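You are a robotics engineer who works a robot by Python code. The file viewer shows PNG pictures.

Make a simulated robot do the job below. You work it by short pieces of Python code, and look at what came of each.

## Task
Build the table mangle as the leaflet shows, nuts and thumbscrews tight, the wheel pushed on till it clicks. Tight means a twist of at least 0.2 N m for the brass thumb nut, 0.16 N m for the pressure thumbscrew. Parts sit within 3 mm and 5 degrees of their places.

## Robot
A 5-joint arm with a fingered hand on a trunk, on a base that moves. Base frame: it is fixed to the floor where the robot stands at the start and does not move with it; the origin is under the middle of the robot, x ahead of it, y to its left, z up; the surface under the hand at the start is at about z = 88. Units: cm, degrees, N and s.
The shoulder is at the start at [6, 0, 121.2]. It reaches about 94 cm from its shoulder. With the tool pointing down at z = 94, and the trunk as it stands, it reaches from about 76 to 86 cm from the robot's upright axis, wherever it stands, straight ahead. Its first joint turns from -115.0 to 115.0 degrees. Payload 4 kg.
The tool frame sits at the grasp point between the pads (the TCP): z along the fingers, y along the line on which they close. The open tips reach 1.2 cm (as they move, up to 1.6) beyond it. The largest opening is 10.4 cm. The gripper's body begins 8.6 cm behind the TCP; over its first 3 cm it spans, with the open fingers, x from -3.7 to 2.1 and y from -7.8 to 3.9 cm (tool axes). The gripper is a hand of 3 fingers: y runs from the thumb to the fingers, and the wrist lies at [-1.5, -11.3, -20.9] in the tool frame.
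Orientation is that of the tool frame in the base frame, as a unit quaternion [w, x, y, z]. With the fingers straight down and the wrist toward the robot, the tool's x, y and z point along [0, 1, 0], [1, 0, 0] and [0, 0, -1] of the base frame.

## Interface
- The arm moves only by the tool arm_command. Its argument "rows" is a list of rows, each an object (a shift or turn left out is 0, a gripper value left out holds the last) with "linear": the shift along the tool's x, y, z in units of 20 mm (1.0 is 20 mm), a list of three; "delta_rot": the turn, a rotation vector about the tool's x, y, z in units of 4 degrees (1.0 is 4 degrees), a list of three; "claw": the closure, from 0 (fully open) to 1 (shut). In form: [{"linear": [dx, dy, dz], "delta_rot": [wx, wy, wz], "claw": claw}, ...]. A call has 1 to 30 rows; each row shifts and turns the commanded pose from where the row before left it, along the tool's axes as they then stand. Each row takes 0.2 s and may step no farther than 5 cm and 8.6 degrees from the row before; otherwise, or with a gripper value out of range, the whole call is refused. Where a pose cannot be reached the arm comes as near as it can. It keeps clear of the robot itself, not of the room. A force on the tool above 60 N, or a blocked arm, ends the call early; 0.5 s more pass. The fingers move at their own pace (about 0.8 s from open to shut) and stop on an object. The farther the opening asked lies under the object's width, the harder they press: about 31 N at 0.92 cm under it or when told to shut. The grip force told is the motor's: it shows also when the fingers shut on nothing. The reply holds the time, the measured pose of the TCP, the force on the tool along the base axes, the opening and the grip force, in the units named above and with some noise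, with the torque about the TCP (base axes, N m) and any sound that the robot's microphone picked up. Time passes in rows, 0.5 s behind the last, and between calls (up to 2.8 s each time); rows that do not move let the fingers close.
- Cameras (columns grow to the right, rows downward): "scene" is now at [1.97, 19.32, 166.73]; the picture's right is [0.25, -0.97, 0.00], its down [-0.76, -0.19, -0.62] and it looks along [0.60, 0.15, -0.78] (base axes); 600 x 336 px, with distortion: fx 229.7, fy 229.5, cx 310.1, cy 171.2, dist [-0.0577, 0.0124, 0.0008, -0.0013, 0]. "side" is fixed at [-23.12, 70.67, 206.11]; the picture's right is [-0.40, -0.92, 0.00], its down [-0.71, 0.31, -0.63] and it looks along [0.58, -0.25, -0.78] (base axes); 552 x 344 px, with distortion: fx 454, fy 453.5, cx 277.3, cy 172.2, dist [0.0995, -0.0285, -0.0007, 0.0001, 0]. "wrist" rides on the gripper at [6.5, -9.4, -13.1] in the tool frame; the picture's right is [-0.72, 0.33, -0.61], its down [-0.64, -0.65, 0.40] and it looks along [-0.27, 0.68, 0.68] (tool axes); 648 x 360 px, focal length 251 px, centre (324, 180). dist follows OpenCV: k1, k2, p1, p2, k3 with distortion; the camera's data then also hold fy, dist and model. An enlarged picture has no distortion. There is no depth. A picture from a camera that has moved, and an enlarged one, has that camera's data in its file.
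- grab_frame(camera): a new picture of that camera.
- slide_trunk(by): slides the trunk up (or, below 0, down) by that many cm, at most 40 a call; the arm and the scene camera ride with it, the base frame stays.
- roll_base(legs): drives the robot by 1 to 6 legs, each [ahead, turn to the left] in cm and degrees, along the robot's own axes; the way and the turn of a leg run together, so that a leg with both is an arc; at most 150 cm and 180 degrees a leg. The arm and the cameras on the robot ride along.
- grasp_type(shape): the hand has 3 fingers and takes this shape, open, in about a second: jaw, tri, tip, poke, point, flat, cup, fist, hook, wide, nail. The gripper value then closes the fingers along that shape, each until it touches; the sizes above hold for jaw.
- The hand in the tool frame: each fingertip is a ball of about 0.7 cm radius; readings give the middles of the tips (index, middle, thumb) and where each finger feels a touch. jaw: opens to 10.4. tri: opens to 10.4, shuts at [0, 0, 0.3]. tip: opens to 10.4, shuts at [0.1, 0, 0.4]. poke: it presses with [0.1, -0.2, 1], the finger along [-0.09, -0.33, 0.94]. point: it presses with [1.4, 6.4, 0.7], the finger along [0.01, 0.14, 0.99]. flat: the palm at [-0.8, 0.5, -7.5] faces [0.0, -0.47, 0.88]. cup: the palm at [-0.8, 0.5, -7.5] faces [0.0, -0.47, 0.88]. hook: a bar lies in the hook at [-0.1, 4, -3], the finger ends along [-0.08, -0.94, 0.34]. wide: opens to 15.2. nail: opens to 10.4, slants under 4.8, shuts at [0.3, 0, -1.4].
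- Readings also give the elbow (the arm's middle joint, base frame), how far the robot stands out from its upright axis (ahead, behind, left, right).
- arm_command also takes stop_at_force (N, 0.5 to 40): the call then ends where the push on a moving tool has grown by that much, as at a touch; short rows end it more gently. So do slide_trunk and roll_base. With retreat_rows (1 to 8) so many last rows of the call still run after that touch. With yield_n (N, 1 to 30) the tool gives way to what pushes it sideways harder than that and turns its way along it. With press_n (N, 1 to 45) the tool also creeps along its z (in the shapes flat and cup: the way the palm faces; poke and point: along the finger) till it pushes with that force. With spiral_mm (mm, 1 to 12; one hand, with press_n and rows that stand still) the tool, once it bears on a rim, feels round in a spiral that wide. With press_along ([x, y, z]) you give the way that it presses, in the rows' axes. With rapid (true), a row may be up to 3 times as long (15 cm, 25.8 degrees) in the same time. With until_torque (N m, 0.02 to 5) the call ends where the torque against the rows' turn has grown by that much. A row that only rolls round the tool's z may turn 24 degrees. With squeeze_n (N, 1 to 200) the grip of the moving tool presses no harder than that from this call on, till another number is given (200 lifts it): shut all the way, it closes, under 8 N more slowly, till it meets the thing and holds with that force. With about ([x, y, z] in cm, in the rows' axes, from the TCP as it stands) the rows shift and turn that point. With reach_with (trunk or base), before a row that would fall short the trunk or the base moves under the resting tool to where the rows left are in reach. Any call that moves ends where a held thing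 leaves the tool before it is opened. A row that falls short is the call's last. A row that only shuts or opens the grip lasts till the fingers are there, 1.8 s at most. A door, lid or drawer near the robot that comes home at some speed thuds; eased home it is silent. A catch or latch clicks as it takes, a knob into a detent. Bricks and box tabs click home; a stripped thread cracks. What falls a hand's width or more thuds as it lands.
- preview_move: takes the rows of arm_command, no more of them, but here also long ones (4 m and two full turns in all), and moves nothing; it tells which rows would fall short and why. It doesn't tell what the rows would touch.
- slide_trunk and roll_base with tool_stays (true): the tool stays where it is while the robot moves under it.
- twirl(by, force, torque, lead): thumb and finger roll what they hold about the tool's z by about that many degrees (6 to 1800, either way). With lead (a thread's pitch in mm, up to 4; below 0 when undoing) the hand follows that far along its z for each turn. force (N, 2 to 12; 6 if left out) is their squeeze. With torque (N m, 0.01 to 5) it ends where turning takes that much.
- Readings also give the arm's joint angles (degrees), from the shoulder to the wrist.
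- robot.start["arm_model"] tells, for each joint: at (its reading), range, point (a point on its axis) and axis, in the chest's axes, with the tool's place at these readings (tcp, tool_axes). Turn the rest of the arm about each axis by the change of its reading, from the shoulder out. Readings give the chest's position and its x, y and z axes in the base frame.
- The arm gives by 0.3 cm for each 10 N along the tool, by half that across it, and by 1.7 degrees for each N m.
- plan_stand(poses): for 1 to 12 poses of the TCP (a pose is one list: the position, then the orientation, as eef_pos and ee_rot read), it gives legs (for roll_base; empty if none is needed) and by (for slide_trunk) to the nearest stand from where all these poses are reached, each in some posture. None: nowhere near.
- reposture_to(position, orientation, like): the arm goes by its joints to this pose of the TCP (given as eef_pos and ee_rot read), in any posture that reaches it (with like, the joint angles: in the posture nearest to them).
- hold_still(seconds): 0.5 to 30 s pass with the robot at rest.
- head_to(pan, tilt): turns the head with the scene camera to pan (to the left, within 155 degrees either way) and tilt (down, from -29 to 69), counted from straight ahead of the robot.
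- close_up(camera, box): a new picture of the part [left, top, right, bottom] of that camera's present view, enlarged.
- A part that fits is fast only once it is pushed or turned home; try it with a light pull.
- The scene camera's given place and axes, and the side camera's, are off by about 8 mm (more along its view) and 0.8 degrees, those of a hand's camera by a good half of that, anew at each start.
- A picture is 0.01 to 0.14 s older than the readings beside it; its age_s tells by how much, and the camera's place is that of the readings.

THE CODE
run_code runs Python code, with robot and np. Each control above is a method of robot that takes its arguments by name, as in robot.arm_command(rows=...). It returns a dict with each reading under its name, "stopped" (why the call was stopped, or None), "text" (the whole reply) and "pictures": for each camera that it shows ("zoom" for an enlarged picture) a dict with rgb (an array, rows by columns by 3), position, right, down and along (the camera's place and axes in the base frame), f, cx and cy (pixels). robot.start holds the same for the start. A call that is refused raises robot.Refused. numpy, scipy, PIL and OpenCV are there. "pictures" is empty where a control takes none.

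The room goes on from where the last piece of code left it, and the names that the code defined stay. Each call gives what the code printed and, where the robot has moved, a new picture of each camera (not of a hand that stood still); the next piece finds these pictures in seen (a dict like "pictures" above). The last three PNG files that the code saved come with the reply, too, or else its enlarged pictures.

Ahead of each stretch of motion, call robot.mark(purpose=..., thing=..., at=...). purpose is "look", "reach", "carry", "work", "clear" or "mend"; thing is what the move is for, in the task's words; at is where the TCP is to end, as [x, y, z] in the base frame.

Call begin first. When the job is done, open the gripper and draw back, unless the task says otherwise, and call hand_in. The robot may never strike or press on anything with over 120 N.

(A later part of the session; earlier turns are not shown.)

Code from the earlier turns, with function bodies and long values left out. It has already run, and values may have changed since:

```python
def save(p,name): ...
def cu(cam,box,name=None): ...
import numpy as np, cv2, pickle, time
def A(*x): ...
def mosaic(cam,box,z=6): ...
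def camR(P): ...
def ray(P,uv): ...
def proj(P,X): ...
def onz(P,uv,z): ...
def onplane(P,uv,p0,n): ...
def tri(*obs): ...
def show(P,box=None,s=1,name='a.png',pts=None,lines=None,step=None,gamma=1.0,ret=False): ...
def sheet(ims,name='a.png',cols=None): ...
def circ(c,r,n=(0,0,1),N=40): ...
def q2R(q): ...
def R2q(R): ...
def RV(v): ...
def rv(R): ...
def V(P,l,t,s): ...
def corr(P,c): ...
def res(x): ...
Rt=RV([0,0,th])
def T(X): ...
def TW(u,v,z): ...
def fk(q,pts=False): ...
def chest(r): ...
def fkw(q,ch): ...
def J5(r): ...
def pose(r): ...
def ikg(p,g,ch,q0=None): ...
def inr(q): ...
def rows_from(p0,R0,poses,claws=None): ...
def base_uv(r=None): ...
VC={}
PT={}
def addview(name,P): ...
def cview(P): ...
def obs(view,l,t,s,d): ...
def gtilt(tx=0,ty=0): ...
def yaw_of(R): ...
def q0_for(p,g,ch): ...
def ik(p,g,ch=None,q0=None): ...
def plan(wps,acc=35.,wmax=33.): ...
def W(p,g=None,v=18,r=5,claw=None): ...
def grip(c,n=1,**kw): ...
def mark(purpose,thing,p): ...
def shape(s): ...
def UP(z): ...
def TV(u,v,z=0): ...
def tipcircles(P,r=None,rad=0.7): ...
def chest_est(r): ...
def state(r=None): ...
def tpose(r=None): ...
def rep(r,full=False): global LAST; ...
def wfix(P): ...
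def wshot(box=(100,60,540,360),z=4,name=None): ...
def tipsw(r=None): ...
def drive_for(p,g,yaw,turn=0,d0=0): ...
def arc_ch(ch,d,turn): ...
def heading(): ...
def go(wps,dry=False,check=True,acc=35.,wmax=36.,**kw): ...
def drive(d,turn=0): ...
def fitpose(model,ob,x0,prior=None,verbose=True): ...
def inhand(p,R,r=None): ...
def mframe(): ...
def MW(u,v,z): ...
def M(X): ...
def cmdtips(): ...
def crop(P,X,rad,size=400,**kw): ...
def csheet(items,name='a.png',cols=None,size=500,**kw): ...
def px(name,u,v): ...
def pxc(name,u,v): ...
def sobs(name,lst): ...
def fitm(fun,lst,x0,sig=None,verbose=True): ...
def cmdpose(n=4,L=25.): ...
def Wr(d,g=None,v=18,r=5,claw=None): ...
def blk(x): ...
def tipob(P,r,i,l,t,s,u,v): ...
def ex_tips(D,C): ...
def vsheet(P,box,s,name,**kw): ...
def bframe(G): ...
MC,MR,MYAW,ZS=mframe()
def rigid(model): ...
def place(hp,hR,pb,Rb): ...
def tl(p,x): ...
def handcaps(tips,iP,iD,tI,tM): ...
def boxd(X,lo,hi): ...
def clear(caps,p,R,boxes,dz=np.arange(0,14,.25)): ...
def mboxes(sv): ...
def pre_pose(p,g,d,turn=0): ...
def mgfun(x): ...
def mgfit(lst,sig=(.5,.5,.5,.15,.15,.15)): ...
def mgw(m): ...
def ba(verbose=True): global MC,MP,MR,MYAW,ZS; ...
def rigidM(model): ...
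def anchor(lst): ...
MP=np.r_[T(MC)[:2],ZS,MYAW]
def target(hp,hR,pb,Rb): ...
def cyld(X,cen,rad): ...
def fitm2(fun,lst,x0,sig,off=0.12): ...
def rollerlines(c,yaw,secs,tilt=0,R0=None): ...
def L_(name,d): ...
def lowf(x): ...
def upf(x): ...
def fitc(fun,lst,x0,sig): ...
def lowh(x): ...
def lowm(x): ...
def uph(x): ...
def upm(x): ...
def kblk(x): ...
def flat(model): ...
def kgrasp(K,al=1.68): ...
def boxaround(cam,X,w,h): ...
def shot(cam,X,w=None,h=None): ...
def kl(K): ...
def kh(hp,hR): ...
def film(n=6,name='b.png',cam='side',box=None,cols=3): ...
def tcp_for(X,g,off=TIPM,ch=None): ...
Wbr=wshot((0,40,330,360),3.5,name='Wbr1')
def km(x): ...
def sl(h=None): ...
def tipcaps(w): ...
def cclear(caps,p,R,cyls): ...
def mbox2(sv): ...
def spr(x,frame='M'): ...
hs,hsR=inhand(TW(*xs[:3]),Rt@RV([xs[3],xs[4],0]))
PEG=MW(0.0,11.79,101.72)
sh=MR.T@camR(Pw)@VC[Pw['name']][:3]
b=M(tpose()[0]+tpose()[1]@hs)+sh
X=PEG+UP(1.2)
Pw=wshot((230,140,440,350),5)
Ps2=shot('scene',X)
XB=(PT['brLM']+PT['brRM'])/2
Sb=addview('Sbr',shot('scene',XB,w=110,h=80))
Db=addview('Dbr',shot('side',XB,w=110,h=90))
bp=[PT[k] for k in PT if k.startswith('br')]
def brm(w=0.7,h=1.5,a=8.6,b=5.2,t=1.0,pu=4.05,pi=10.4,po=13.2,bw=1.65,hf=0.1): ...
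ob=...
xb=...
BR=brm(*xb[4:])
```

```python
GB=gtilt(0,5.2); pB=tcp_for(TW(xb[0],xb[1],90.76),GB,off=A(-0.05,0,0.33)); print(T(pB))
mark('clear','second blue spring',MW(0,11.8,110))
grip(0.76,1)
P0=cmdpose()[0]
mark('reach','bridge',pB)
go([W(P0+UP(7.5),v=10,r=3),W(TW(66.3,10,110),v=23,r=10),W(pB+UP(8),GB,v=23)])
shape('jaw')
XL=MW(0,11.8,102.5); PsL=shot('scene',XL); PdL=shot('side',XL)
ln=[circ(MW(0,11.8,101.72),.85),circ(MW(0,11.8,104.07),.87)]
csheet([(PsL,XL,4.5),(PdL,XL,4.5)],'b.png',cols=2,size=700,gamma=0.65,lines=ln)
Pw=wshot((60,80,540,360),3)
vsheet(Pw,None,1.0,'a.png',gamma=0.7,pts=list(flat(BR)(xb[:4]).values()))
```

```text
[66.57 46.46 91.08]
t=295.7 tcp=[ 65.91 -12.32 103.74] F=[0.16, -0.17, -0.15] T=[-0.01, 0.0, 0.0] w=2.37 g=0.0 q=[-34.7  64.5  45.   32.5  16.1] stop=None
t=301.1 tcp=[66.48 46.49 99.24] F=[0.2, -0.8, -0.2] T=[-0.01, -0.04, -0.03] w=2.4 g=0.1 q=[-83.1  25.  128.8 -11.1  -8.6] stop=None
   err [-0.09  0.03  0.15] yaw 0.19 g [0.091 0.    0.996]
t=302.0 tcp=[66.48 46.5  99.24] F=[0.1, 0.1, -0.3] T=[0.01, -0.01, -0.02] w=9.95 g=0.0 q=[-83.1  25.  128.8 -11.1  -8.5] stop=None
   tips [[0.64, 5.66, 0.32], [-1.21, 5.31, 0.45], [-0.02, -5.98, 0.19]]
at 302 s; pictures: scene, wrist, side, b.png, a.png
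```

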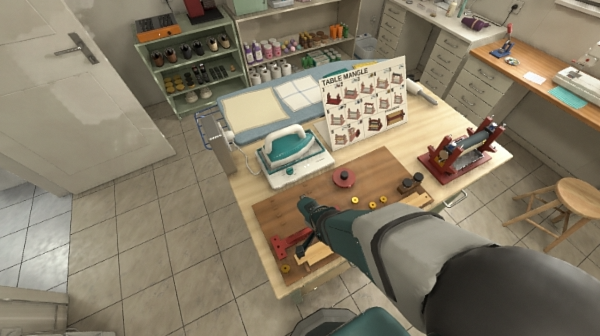

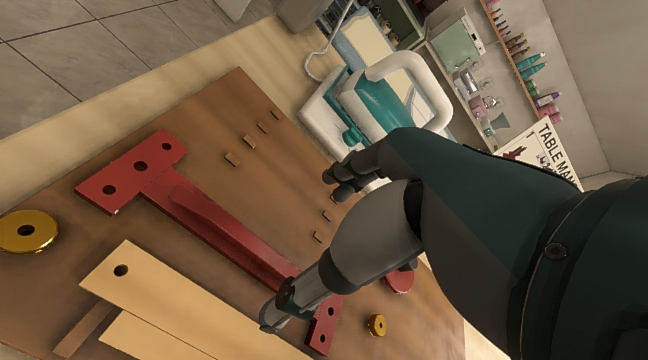

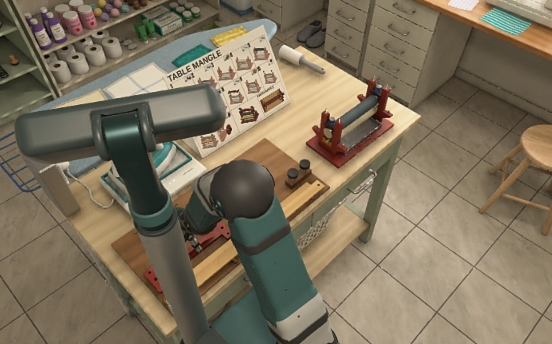

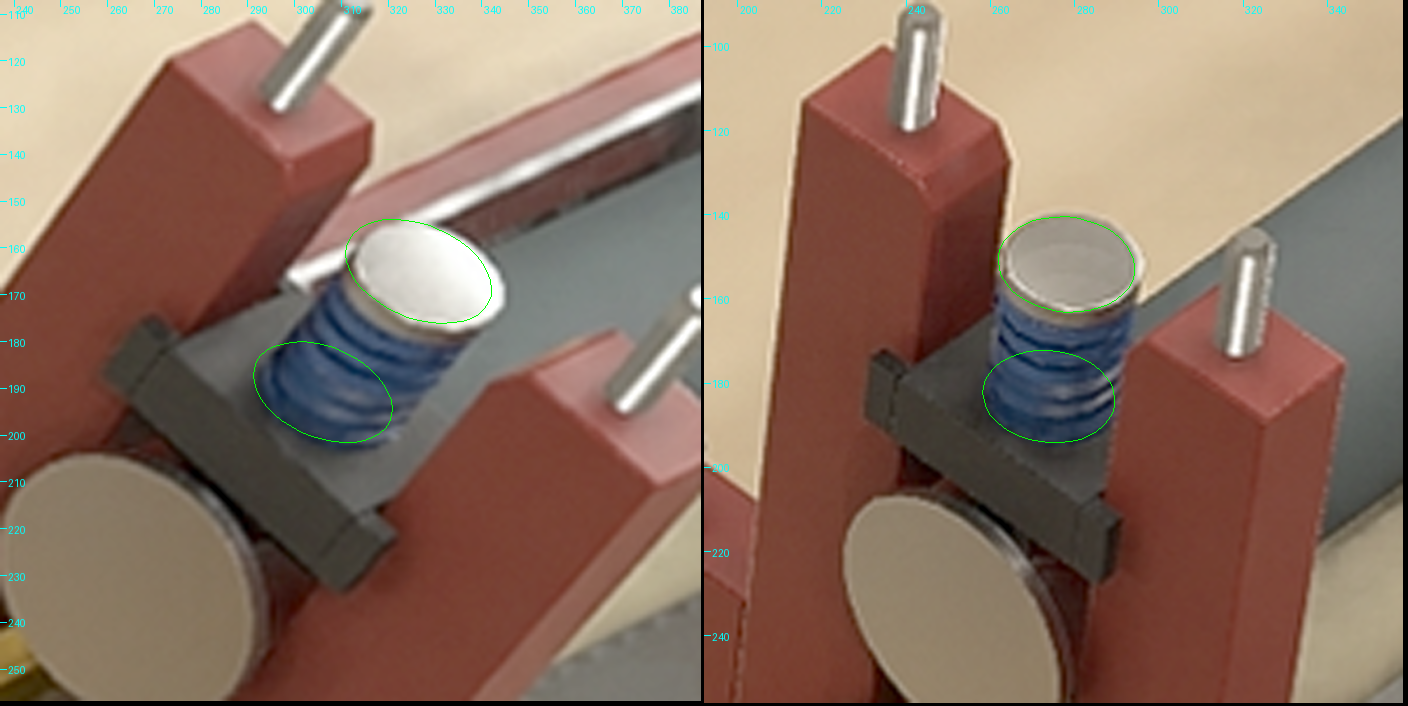

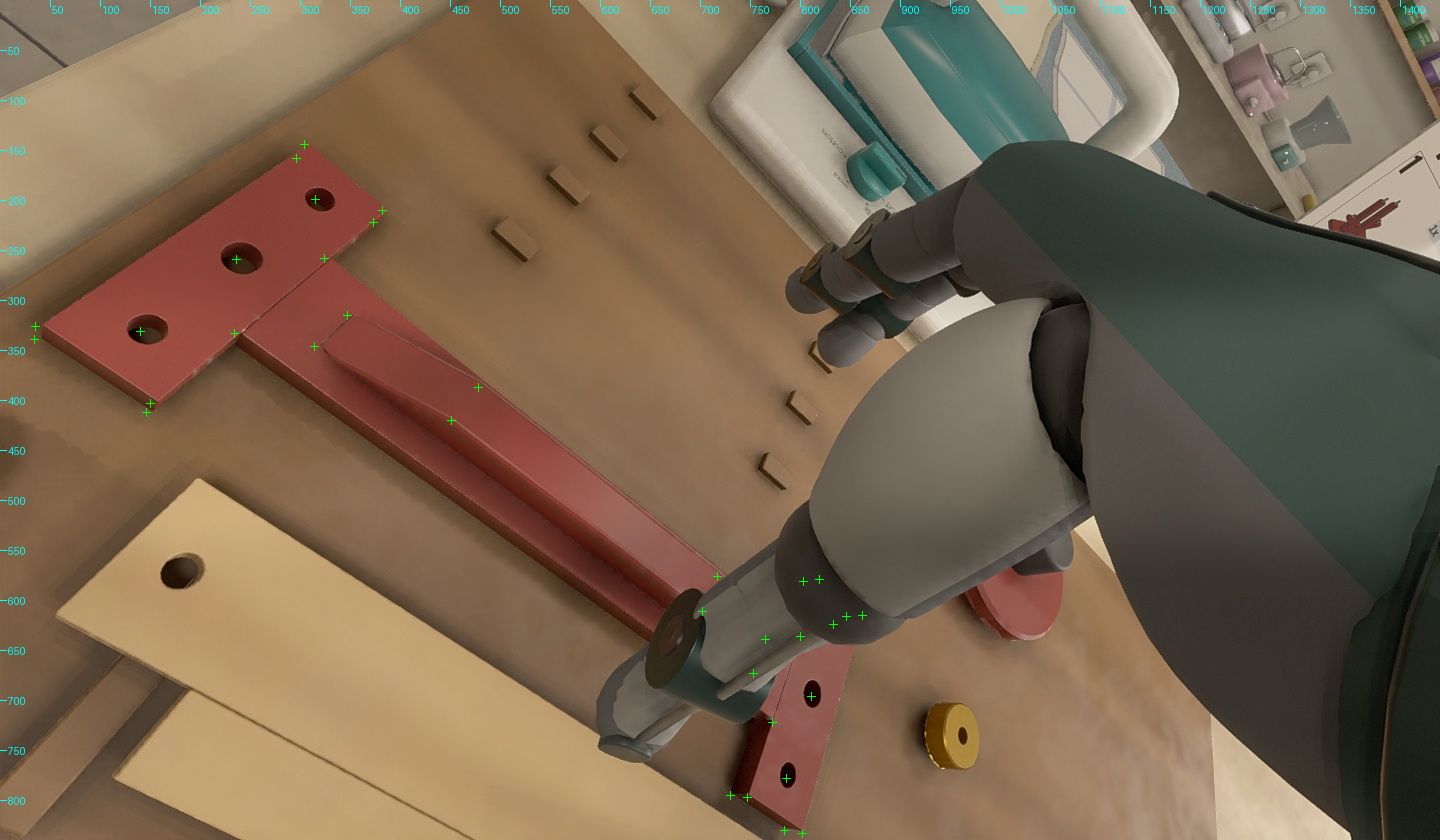

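```python
pB2=pB+TV(0.06,-0.03,0)
go([W(pB2+UP(2.5),v=9,r=1,claw=0.7),W(pB2,v=4)],squeeze_n=200)
print([T(t) for t in tipsw()])
grip(1.0,3)
print([T(t) for t in tipsw()],LAST['fingertips'])
Pw=wshot((0,0,500,360),3); Sb=shot('scene',XB,w=110,h=80)
bp=list(flat(BR)(xb[:4]).values())
vsheet(Pw,None,1.0,'a.png',gamma=0.7,pts=bp)
csheet([(Sb,XB,15)],'b.png',size=900,gamma=0.7,pts=bp)
```

```text
t=304.1 tcp=[66.54 46.5  91.1 ] F=[-0.4, 0.0, -0.5] T=[-0.03, 0.0, 0.01] w=2.85 g=0.0 q=[-83.1  38.6 126.5 -22.3  -8.5] stop=None
   err [-0.1   0.07  0.01] yaw 0.12 g [0.089 0.002 0.996]
[array([68.63, 47.08, 90.56]), array([68.75, 45.35, 90.78]), array([64.28, 46.51, 90.79])]
t=305.6 tcp=[66.6  46.49 91.13] F=[0.34, 0.11, 0.2] T=[0.04, -0.03, 0.07] w=0.92 g=31.2 q=[-83.1  38.6 126.5 -22.5  -8.6] stop=None
   | touch: [[0.37, 0.92, 0.43], [-1.25, 0.85, 0.45], [-0.12, -0.71, 0.25]]
[array([67.8 , 46.84, 90.68]), array([67.9 , 45.25, 90.82]), array([65.37, 46.36, 90.8 ])] [[0.38, 1.2, 0.41], [-1.21, 1.29, 0.42], [-0.1, -1.23, 0.33]]
at 306 s; pictures: scene, wrist, side, a.png, b.png
```

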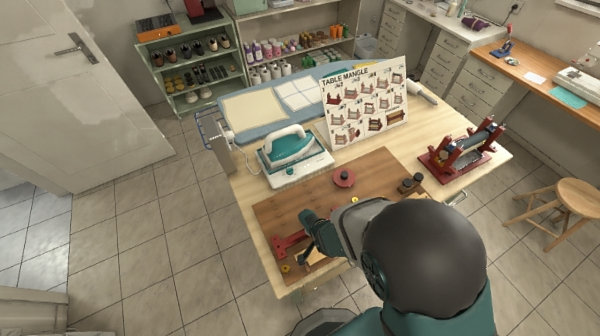

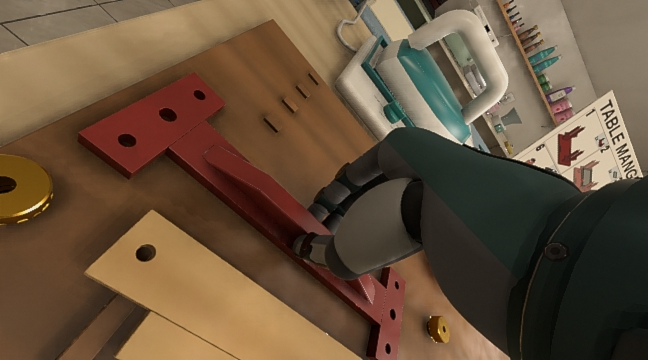

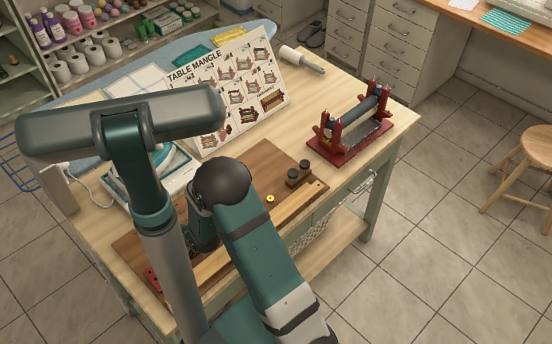

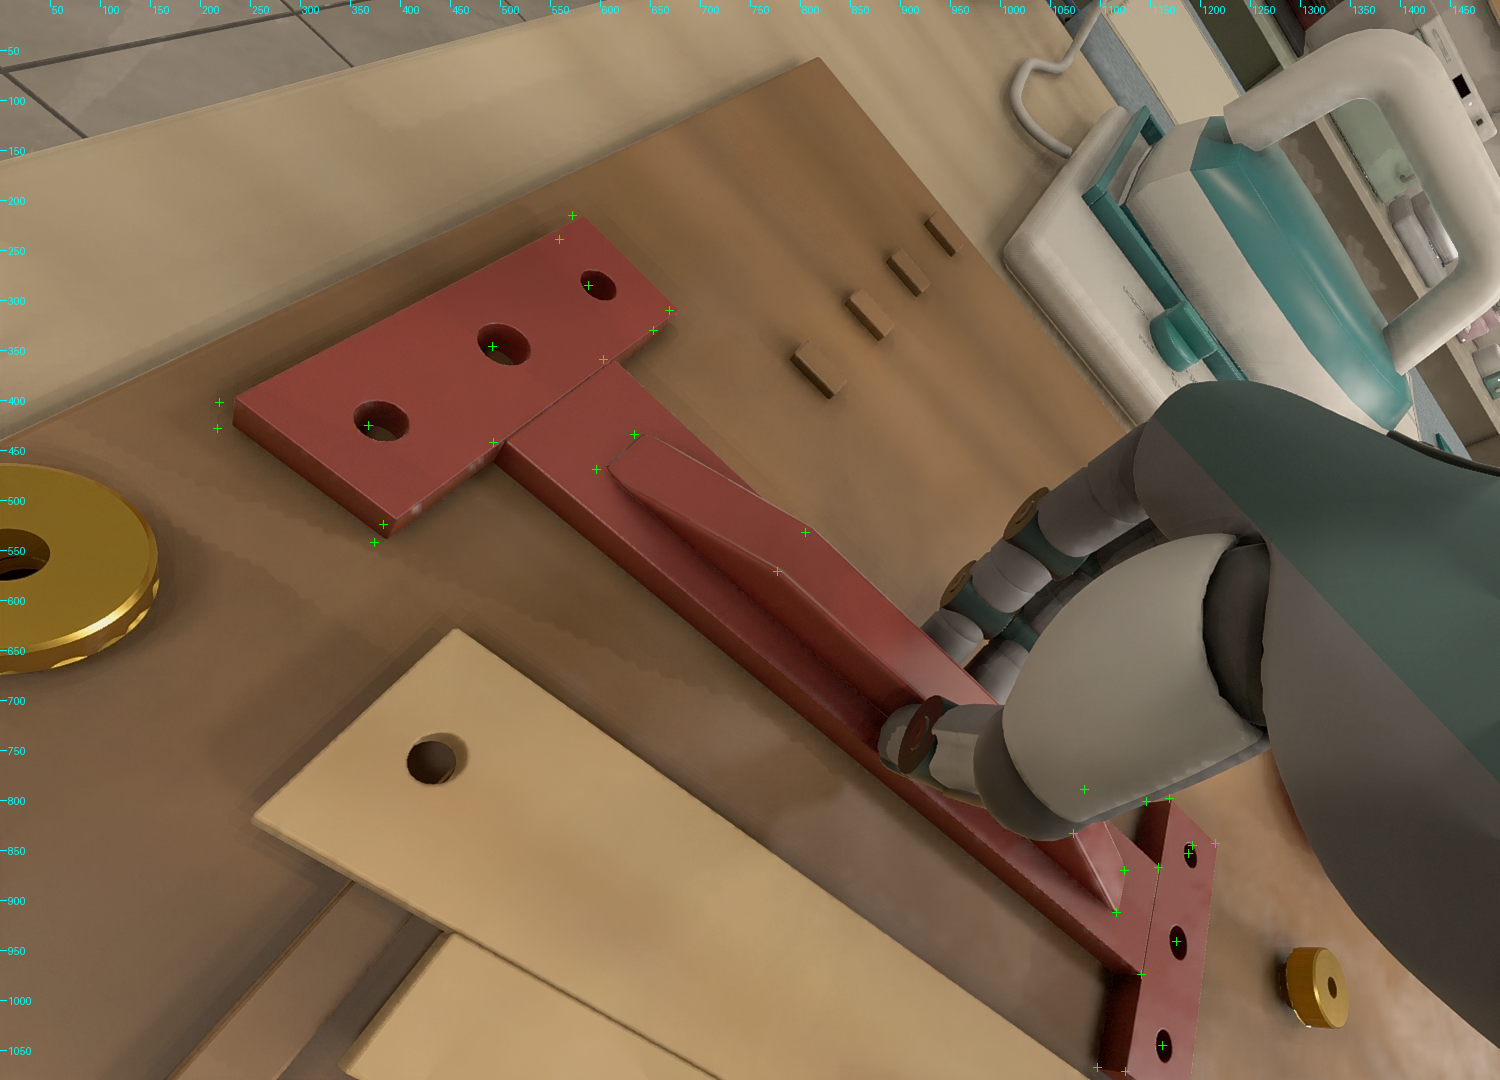

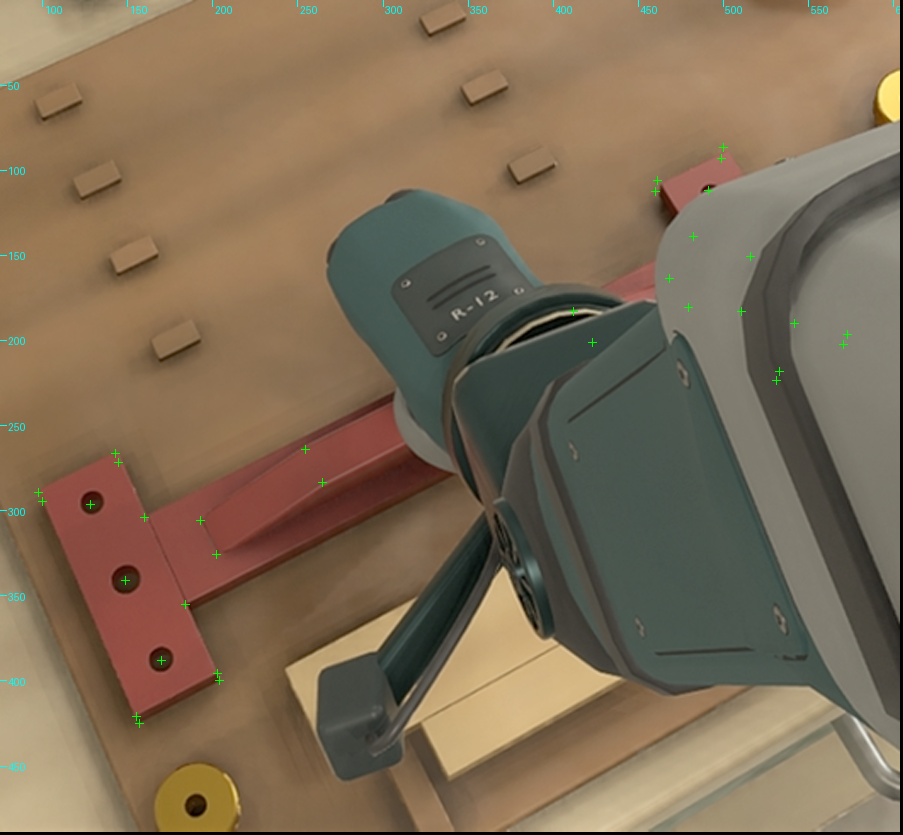

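```python
ob0=L_('a.png',{'LF':(598,285),'LM':(504,344),'LN':(381,420),'RF':(1190,855),'RM':(1178,942),'RN':(1164,1046),'oLN':(236,399),'oLF':(583,215),'iLF':(677,310),'iLN':(395,518),'oRF':(1216,843),'iRF':(1171,799)})
x=fitm(flat(BR),ob0,xb[:4],sig=[.3,.3,.1,2]); hb,hbR=inhand(TW(*x[:3]),Rt@RV([0,0,x[3]])); print(hb)
mark('carry','bridge',MW(0,0,107))
P0=cmdpose()[0]
go([W(P0+UP(3),v=6,r=2),W(TW(65.8,46.5,110.8),v=16)])
def bh(h=None,hR_=None):
    P,R=tpose(); h=hb if h is None else h; hR_=hbR if hR_ is None else hR_
    return {k:P+R@(h+hR_@v) for k,v in BR.items()}
Pw=wshot((0,0,500,360),3)
vsheet(Pw,None,1.0,'a.png',gamma=0.7,pts=list(bh().values()))
```

```text
fit [66.69 46.31 89.74 -0.14] res [-0.2 -0.1 -0.5  0.  -0.1  0.4 -0.1 -0.4 -0.1 -0.3 -0.3 -1.  -0.3 -1.  -0.2  0.7  0.3 -0.2  0.4  0.2  0.8  1.5  0.2  0.2]
[-0.053  0.084  1.391]
t=307.8 tcp=[ 65.74  46.49 110.82] F=[0.2, -0.7, -4.1] T=[0.0, 0.02, -0.02] w=0.85 g=31.4 q=[-83.    7.9 127.2   7.7  -8.6] stop=None
   | touch: [[0.89, 0.82, 0.3], [-1.22, 0.94, 0.45], [0.15, -0.78, 0.29]]
   err [-0.06 -0.01  0.02] yaw 0.09 g [0.09  0.002 0.996]
at 308 s; pictures: scene, wrist, side, a.png
```

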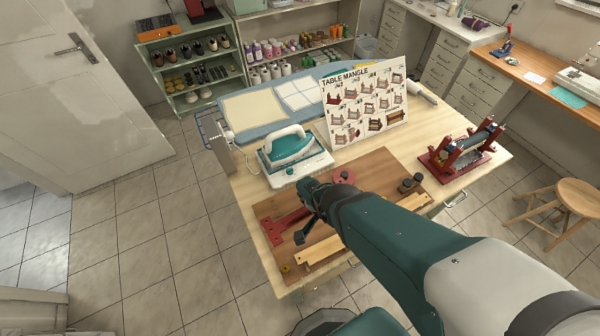

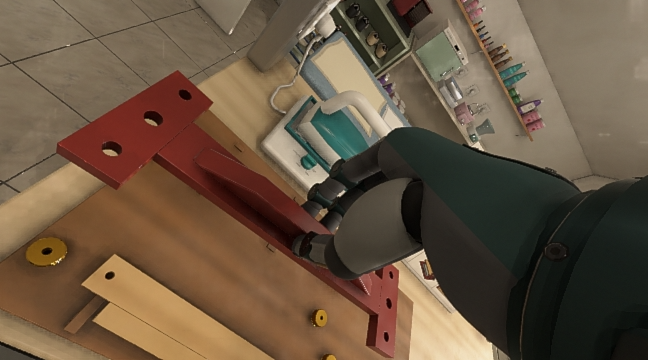

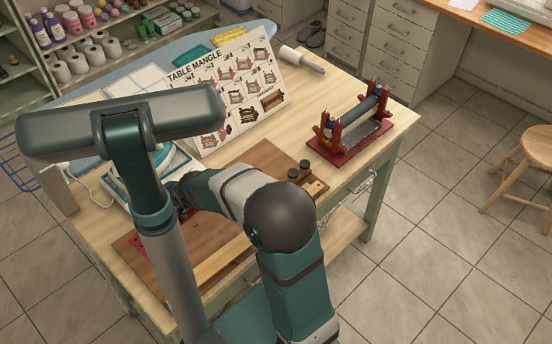

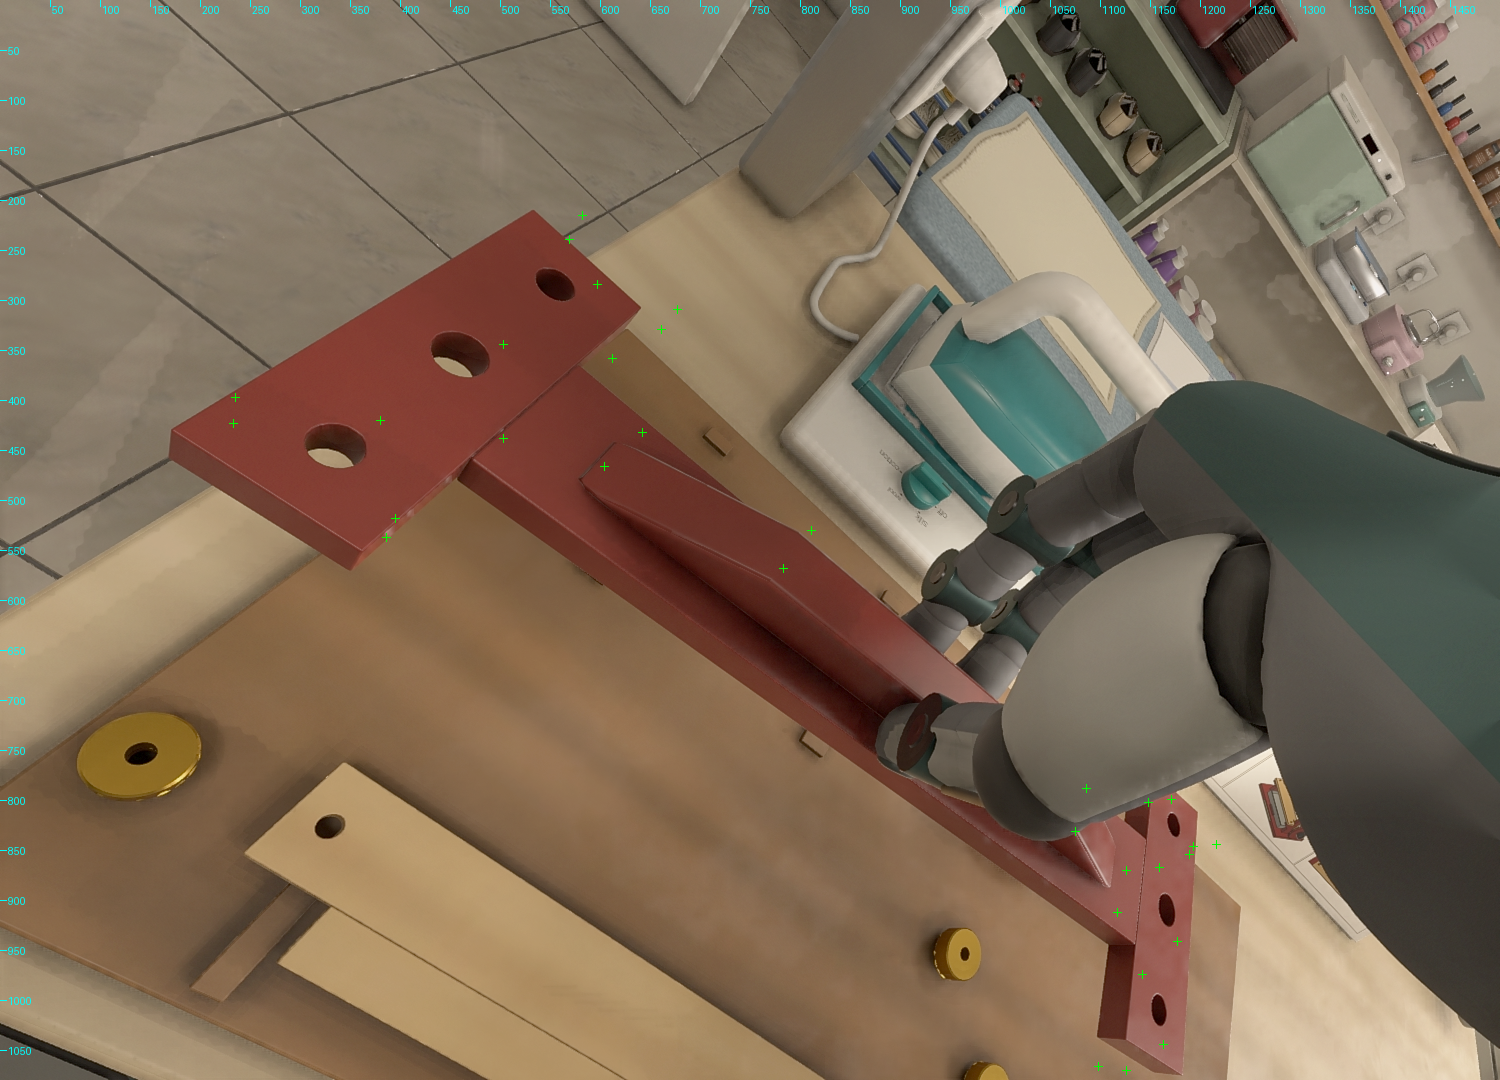

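```python
def fit_hand(model,ob,h,hR_,sig=(.5,.5,.5,5,5,5)):
    P,R=tpose()
    f=lambda x:{k:P+R@(h+x[:3]+RV(x[3:])@hR_@v) for k,v in model.items()}
    x=fitm(f,ob,np.zeros(6),sig=sig); return h+x[:3],RV(x[3:])@hR_
ob1=L_('a.png',{'LF':(555,284),'LM':(460,354),'LN':(335,445),'RF':(1174,825),'RM':(1167,910),'RN':(1159,1010),'oLN':(172,431),'oLF':(534,210),'iLF':(641,307),'iLN':(359,550),'oRF':(1197,812),'iRN':(1126,1040),'oRN':(1182,1075),'ibRN':(1098,1035),'ibLN':(351,571),'obLN':(169,458)})
hb1,hbR1=fit_hand(BR,ob1,hb,hbR)
P,R=tpose(); print(T(P+R@hb1),rv(Rt.T@R@hbR1))
p,g,yw=place(hb1,hbR1,MW(0,0,108.3),MR); print(M(p),g,yw)
print(drive_for(p,g,yw,d0=70))
for dz in (0,-1,-2,-2.7): print(dz,yaw_of(ik(p+UP(dz),g,arc_ch(state()[3],drive_for(p,g,yw,d0=70)[0],0))[2]))
```

```text
fit [ 0.2  -0.07  0.02  1.06  1.62 -4.61] res [ 0.1  0.2  0.   0.2  0.2  0.7 -0.3 -0.2 -0.2  0.  -0.4  0.2 -0.1 -0.2 -0.6 -0.4 -0.3 -0.   1.2  0.7  0.8  0.2 -0.1 -0.9 -0.  -0.3  0.3  1.4 -0.4
 -0.7  0.1 -0.7]
[ 65.75  46.52 109.39] [1.651 1.685 4.248]
[ -0.05   0.02 109.72] [ 0.118 -0.028  0.993] -5.194822430448929
(64.6, array([-76. ,   9.7, 128. ,   3.2, -10.8]), np.float64(0.0), array([ 18.89,  -7.49, 121.2 ]))
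0 -5.1896107409424825
-1 -5.189606795212037
-2 -5.189602849440889
-2.7 -5.189600087571917
at 308 s; pictures: none, as the robot has not moved
```

```python
drive(64.6)
P,R=tpose(); print(M(P+R@hb1),rv(MR.T@R@hbR1))
p,g,ye=target(hb1,hbR1,MW(0,0,108.2),MR); print(M(p),g,ye)
Pw=wshot((0,0,500,360),3)
D=mgw(MP); sp_=[D[k] for k in D if k[0] in 'sd' and k[:2]!='sb']
vsheet(Pw,None,1.0,'a.png',gamma=0.7,pts=list(bh(hb1,hbR1).values())+sp_)
```

```text
t=311.5 tcp=[ 65.88 -18.42 110.76] F=[0.2, -0.6, -3.4] T=[-0.01, 0.02, -0.02] w=0.84 g=30.9 q=[-83.1   8.  127.2   7.6  -8.5] stop=None
   | touch: [[0.68, 0.79, 0.37], [-1.11, 0.74, 0.38], [0.14, -0.83, 0.26]]
   base [ 18.79  -7.68 121.2 ] -90.02
[  0.03   5.74 109.34] [1.666 1.688 5.075]
[ -0.05   0.02 109.62] [ 0.118 -0.028  0.993] 0.22
at 312 s; pictures: scene, wrist, side, a.png
```

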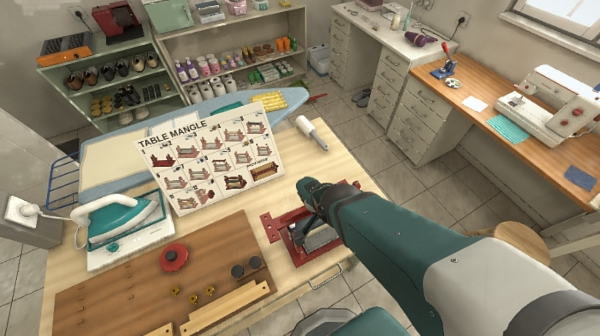

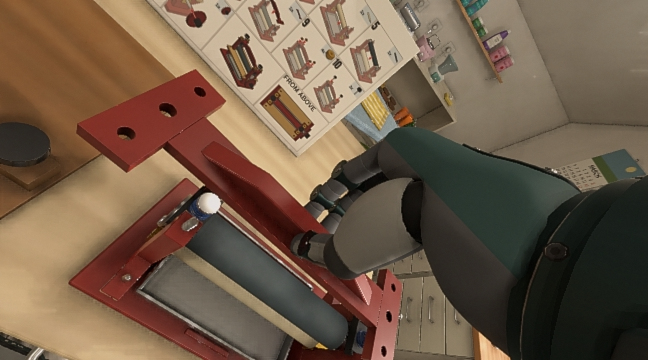

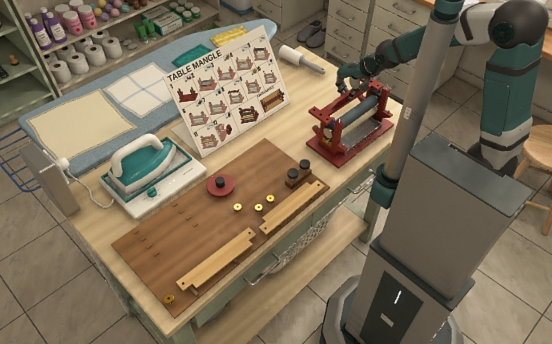

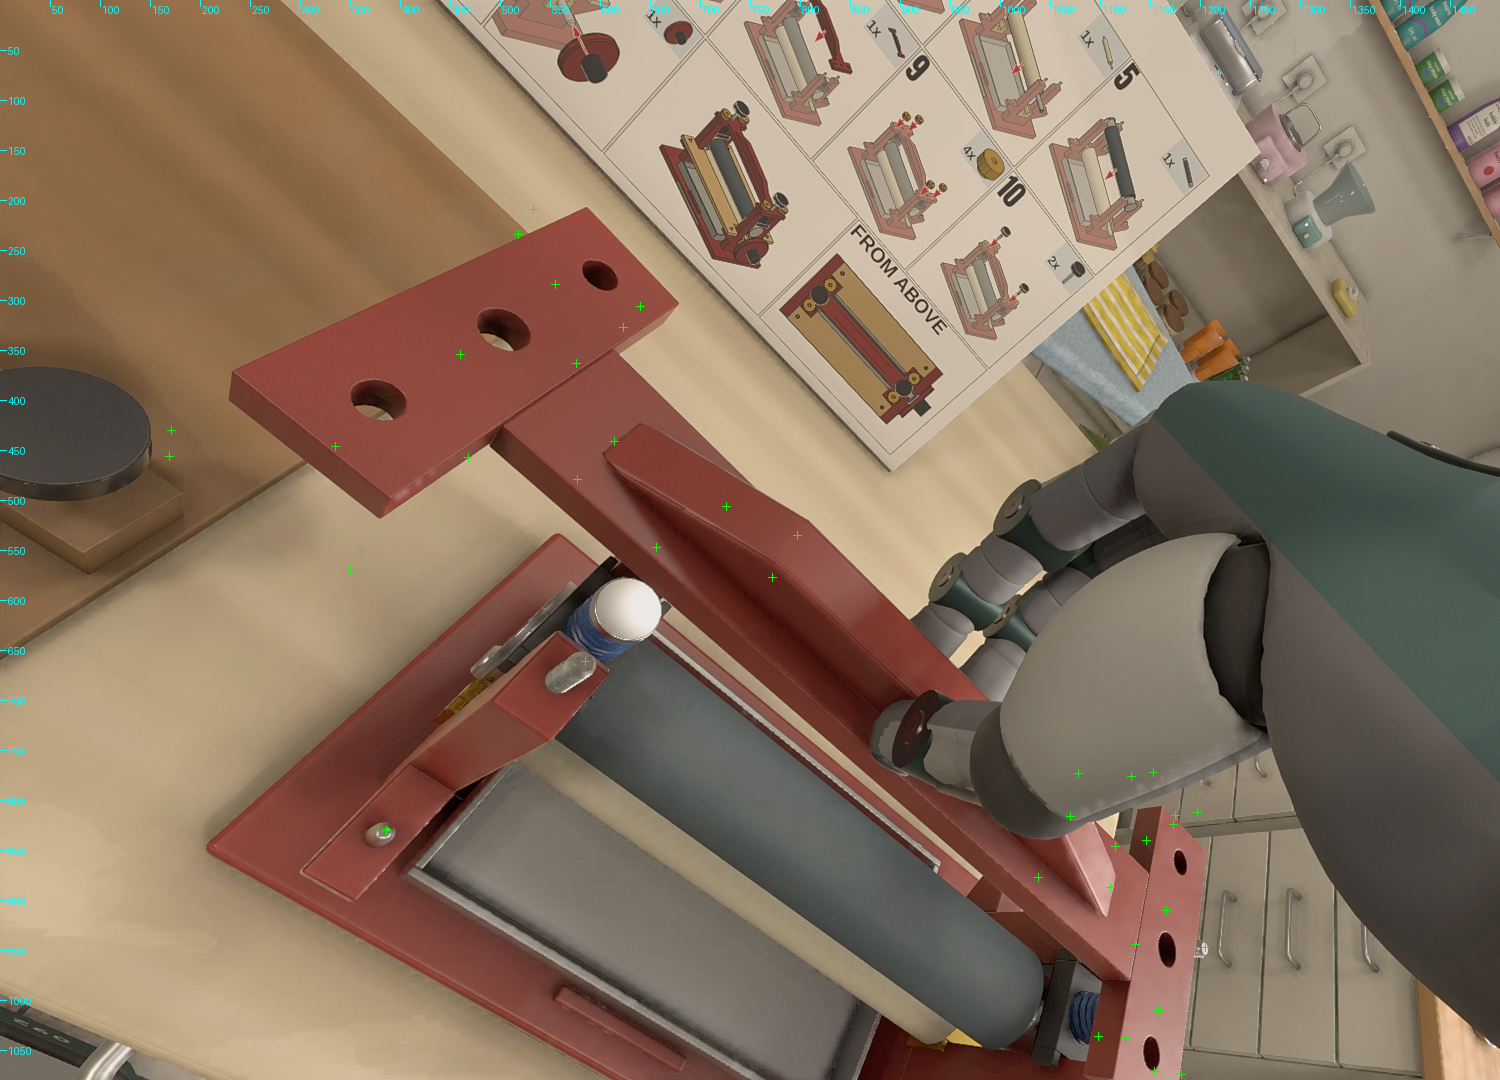

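```python
ob2=L_('a.png',{'LF':(600,275),'LM':(503,329),'LN':(378,399),'RF':(1180,861),'RM':(1167,949),'RN':(1152,1053),'oLN':(232,373),'oLF':(587,207),'iLF':(679,302),'iLN':(388,497),'oRF':(1206,851),'iRF':(1161,806),'ibLN':(379,519),'obLN':(229,399),'bRN':(1130,980),'bLN':(502,425)})
hb2,hbR2=fit_hand(BR,ob2,hb,hbR)
P,R=tpose(); print(M(P+R@hb2),rv(MR.T@R@hbR2))
p,g,ye=target(hb2,hbR2,MW(0,0,108.2),MR); print(M(p),g,ye)
print(drive_for(p,g,place(hb2,hbR2,MW(0,0,108.2),MR)[2],d0=4))
for ty in (5,6,7,8,9,10):
    gg=gtilt(np.degrees(-g[1]),ty); q,e,Rq=ik(p,gg); print(ty,rv(MR.T@Rq@hbR2))
print(LAST['fingertips'])
```

```text
fit [ 0.19 -0.07  0.02  0.86  0.87  1.05] res [-0.3 -0.2  0.3  0.3  0.2  1.  -0.5  0.7 -0.3 -0.3 -0.6 -0.6  0.  -0.6 -0.6 -0.5 -0.5  0.3  1.4  0.9  0.3  1.2  0.6 -0.6  0.5 -0.5 -0.4 -0.   0.8
  0.2 -0.6 -1.1]
[  0.03   5.73 109.34] [ 0.916  0.97  -0.547]
[ -0.04   0.02 109.62] [ 0.106 -0.014  0.994] -6.18
(5.22, array([-82.6,   8.9, 128.8,   4. ,  -9.8]), np.float64(0.0), array([ 18.79, -12.9 , 121.2 ]))
5 [ 1.088 -0.042 -7.684]
6 [ 0.088  0.002 -6.297]
7 [-0.912  0.022 -4.919]
8 [-1.912  0.018 -3.553]
9 [-2.912 -0.01  -2.199]
10 [-3.911 -0.061 -0.86 ]
[[0.7, 1.21, 0.41], [-1.13, 1.16, 0.48], [0.27, -1.16, 0.28]]
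at 312 s; pictures: none, as the robot has not moved
```

```python
drive(5.2)
p,g,ye=target(hb2,hbR2,MW(0,0,108.1),MR); print(M(p),g,ye)
go([W(p,g,v=3)],acc=10.,wmax=6.)
Pw=wshot((0,0,500,360),3)
vsheet(Pw,None,1.0,'a.png',gamma=0.7,pts=list(bh(hb2,hbR2).values())+sp_)
XL=MW(0,11.8,106); XR=MW(0,-11.8,106)
PdL=shot('side',XL); PdR=shot('side',XR); PsL=shot('scene',XL)
csheet([(PsL,XL,6),(PdL,XL,6),(PdR,XR,6)],'b.png',cols=3,size=640,gamma=0.65,pts=[v for k,v in bh(hb2,hbR2).items() if len(k)==2]+sp_)
```

```text
t=313.1 tcp=[ 65.86 -23.69 110.75] F=[0.2, 0.5, -3.8] T=[-0.01, 0.02, 0.02] w=0.84 g=30.8 q=[-83.    8.  127.2   7.6  -8.6] stop=None
   | touch: [[0.72, 0.88, 0.36], [-1.14, 0.82, 0.45], [0.05, -0.86, 0.33]]
   base [ 18.78 -12.88 121.2 ] -90.0
[ -0.04   0.01 109.52] [ 0.106 -0.014  0.994] 0.03
t=314.2 tcp=[ 65.61 -24.05 109.54] F=[0.1, 0.4, -3.8] T=[0.02, 0.01, -0.03] w=0.84 g=31.0 q=[-82.6   9.  128.8   4.1  -9.6] stop=None
   | touch: [[0.77, 0.88, 0.41], [-1.13, 0.76, 0.39], [0.11, -0.78, 0.35]]
   err [-0.11  0.08  0.01] yaw 0.25 g [ 0.103 -0.012  0.995]
at 314 s; pictures: scene, wrist, side, a.png, b.png
```

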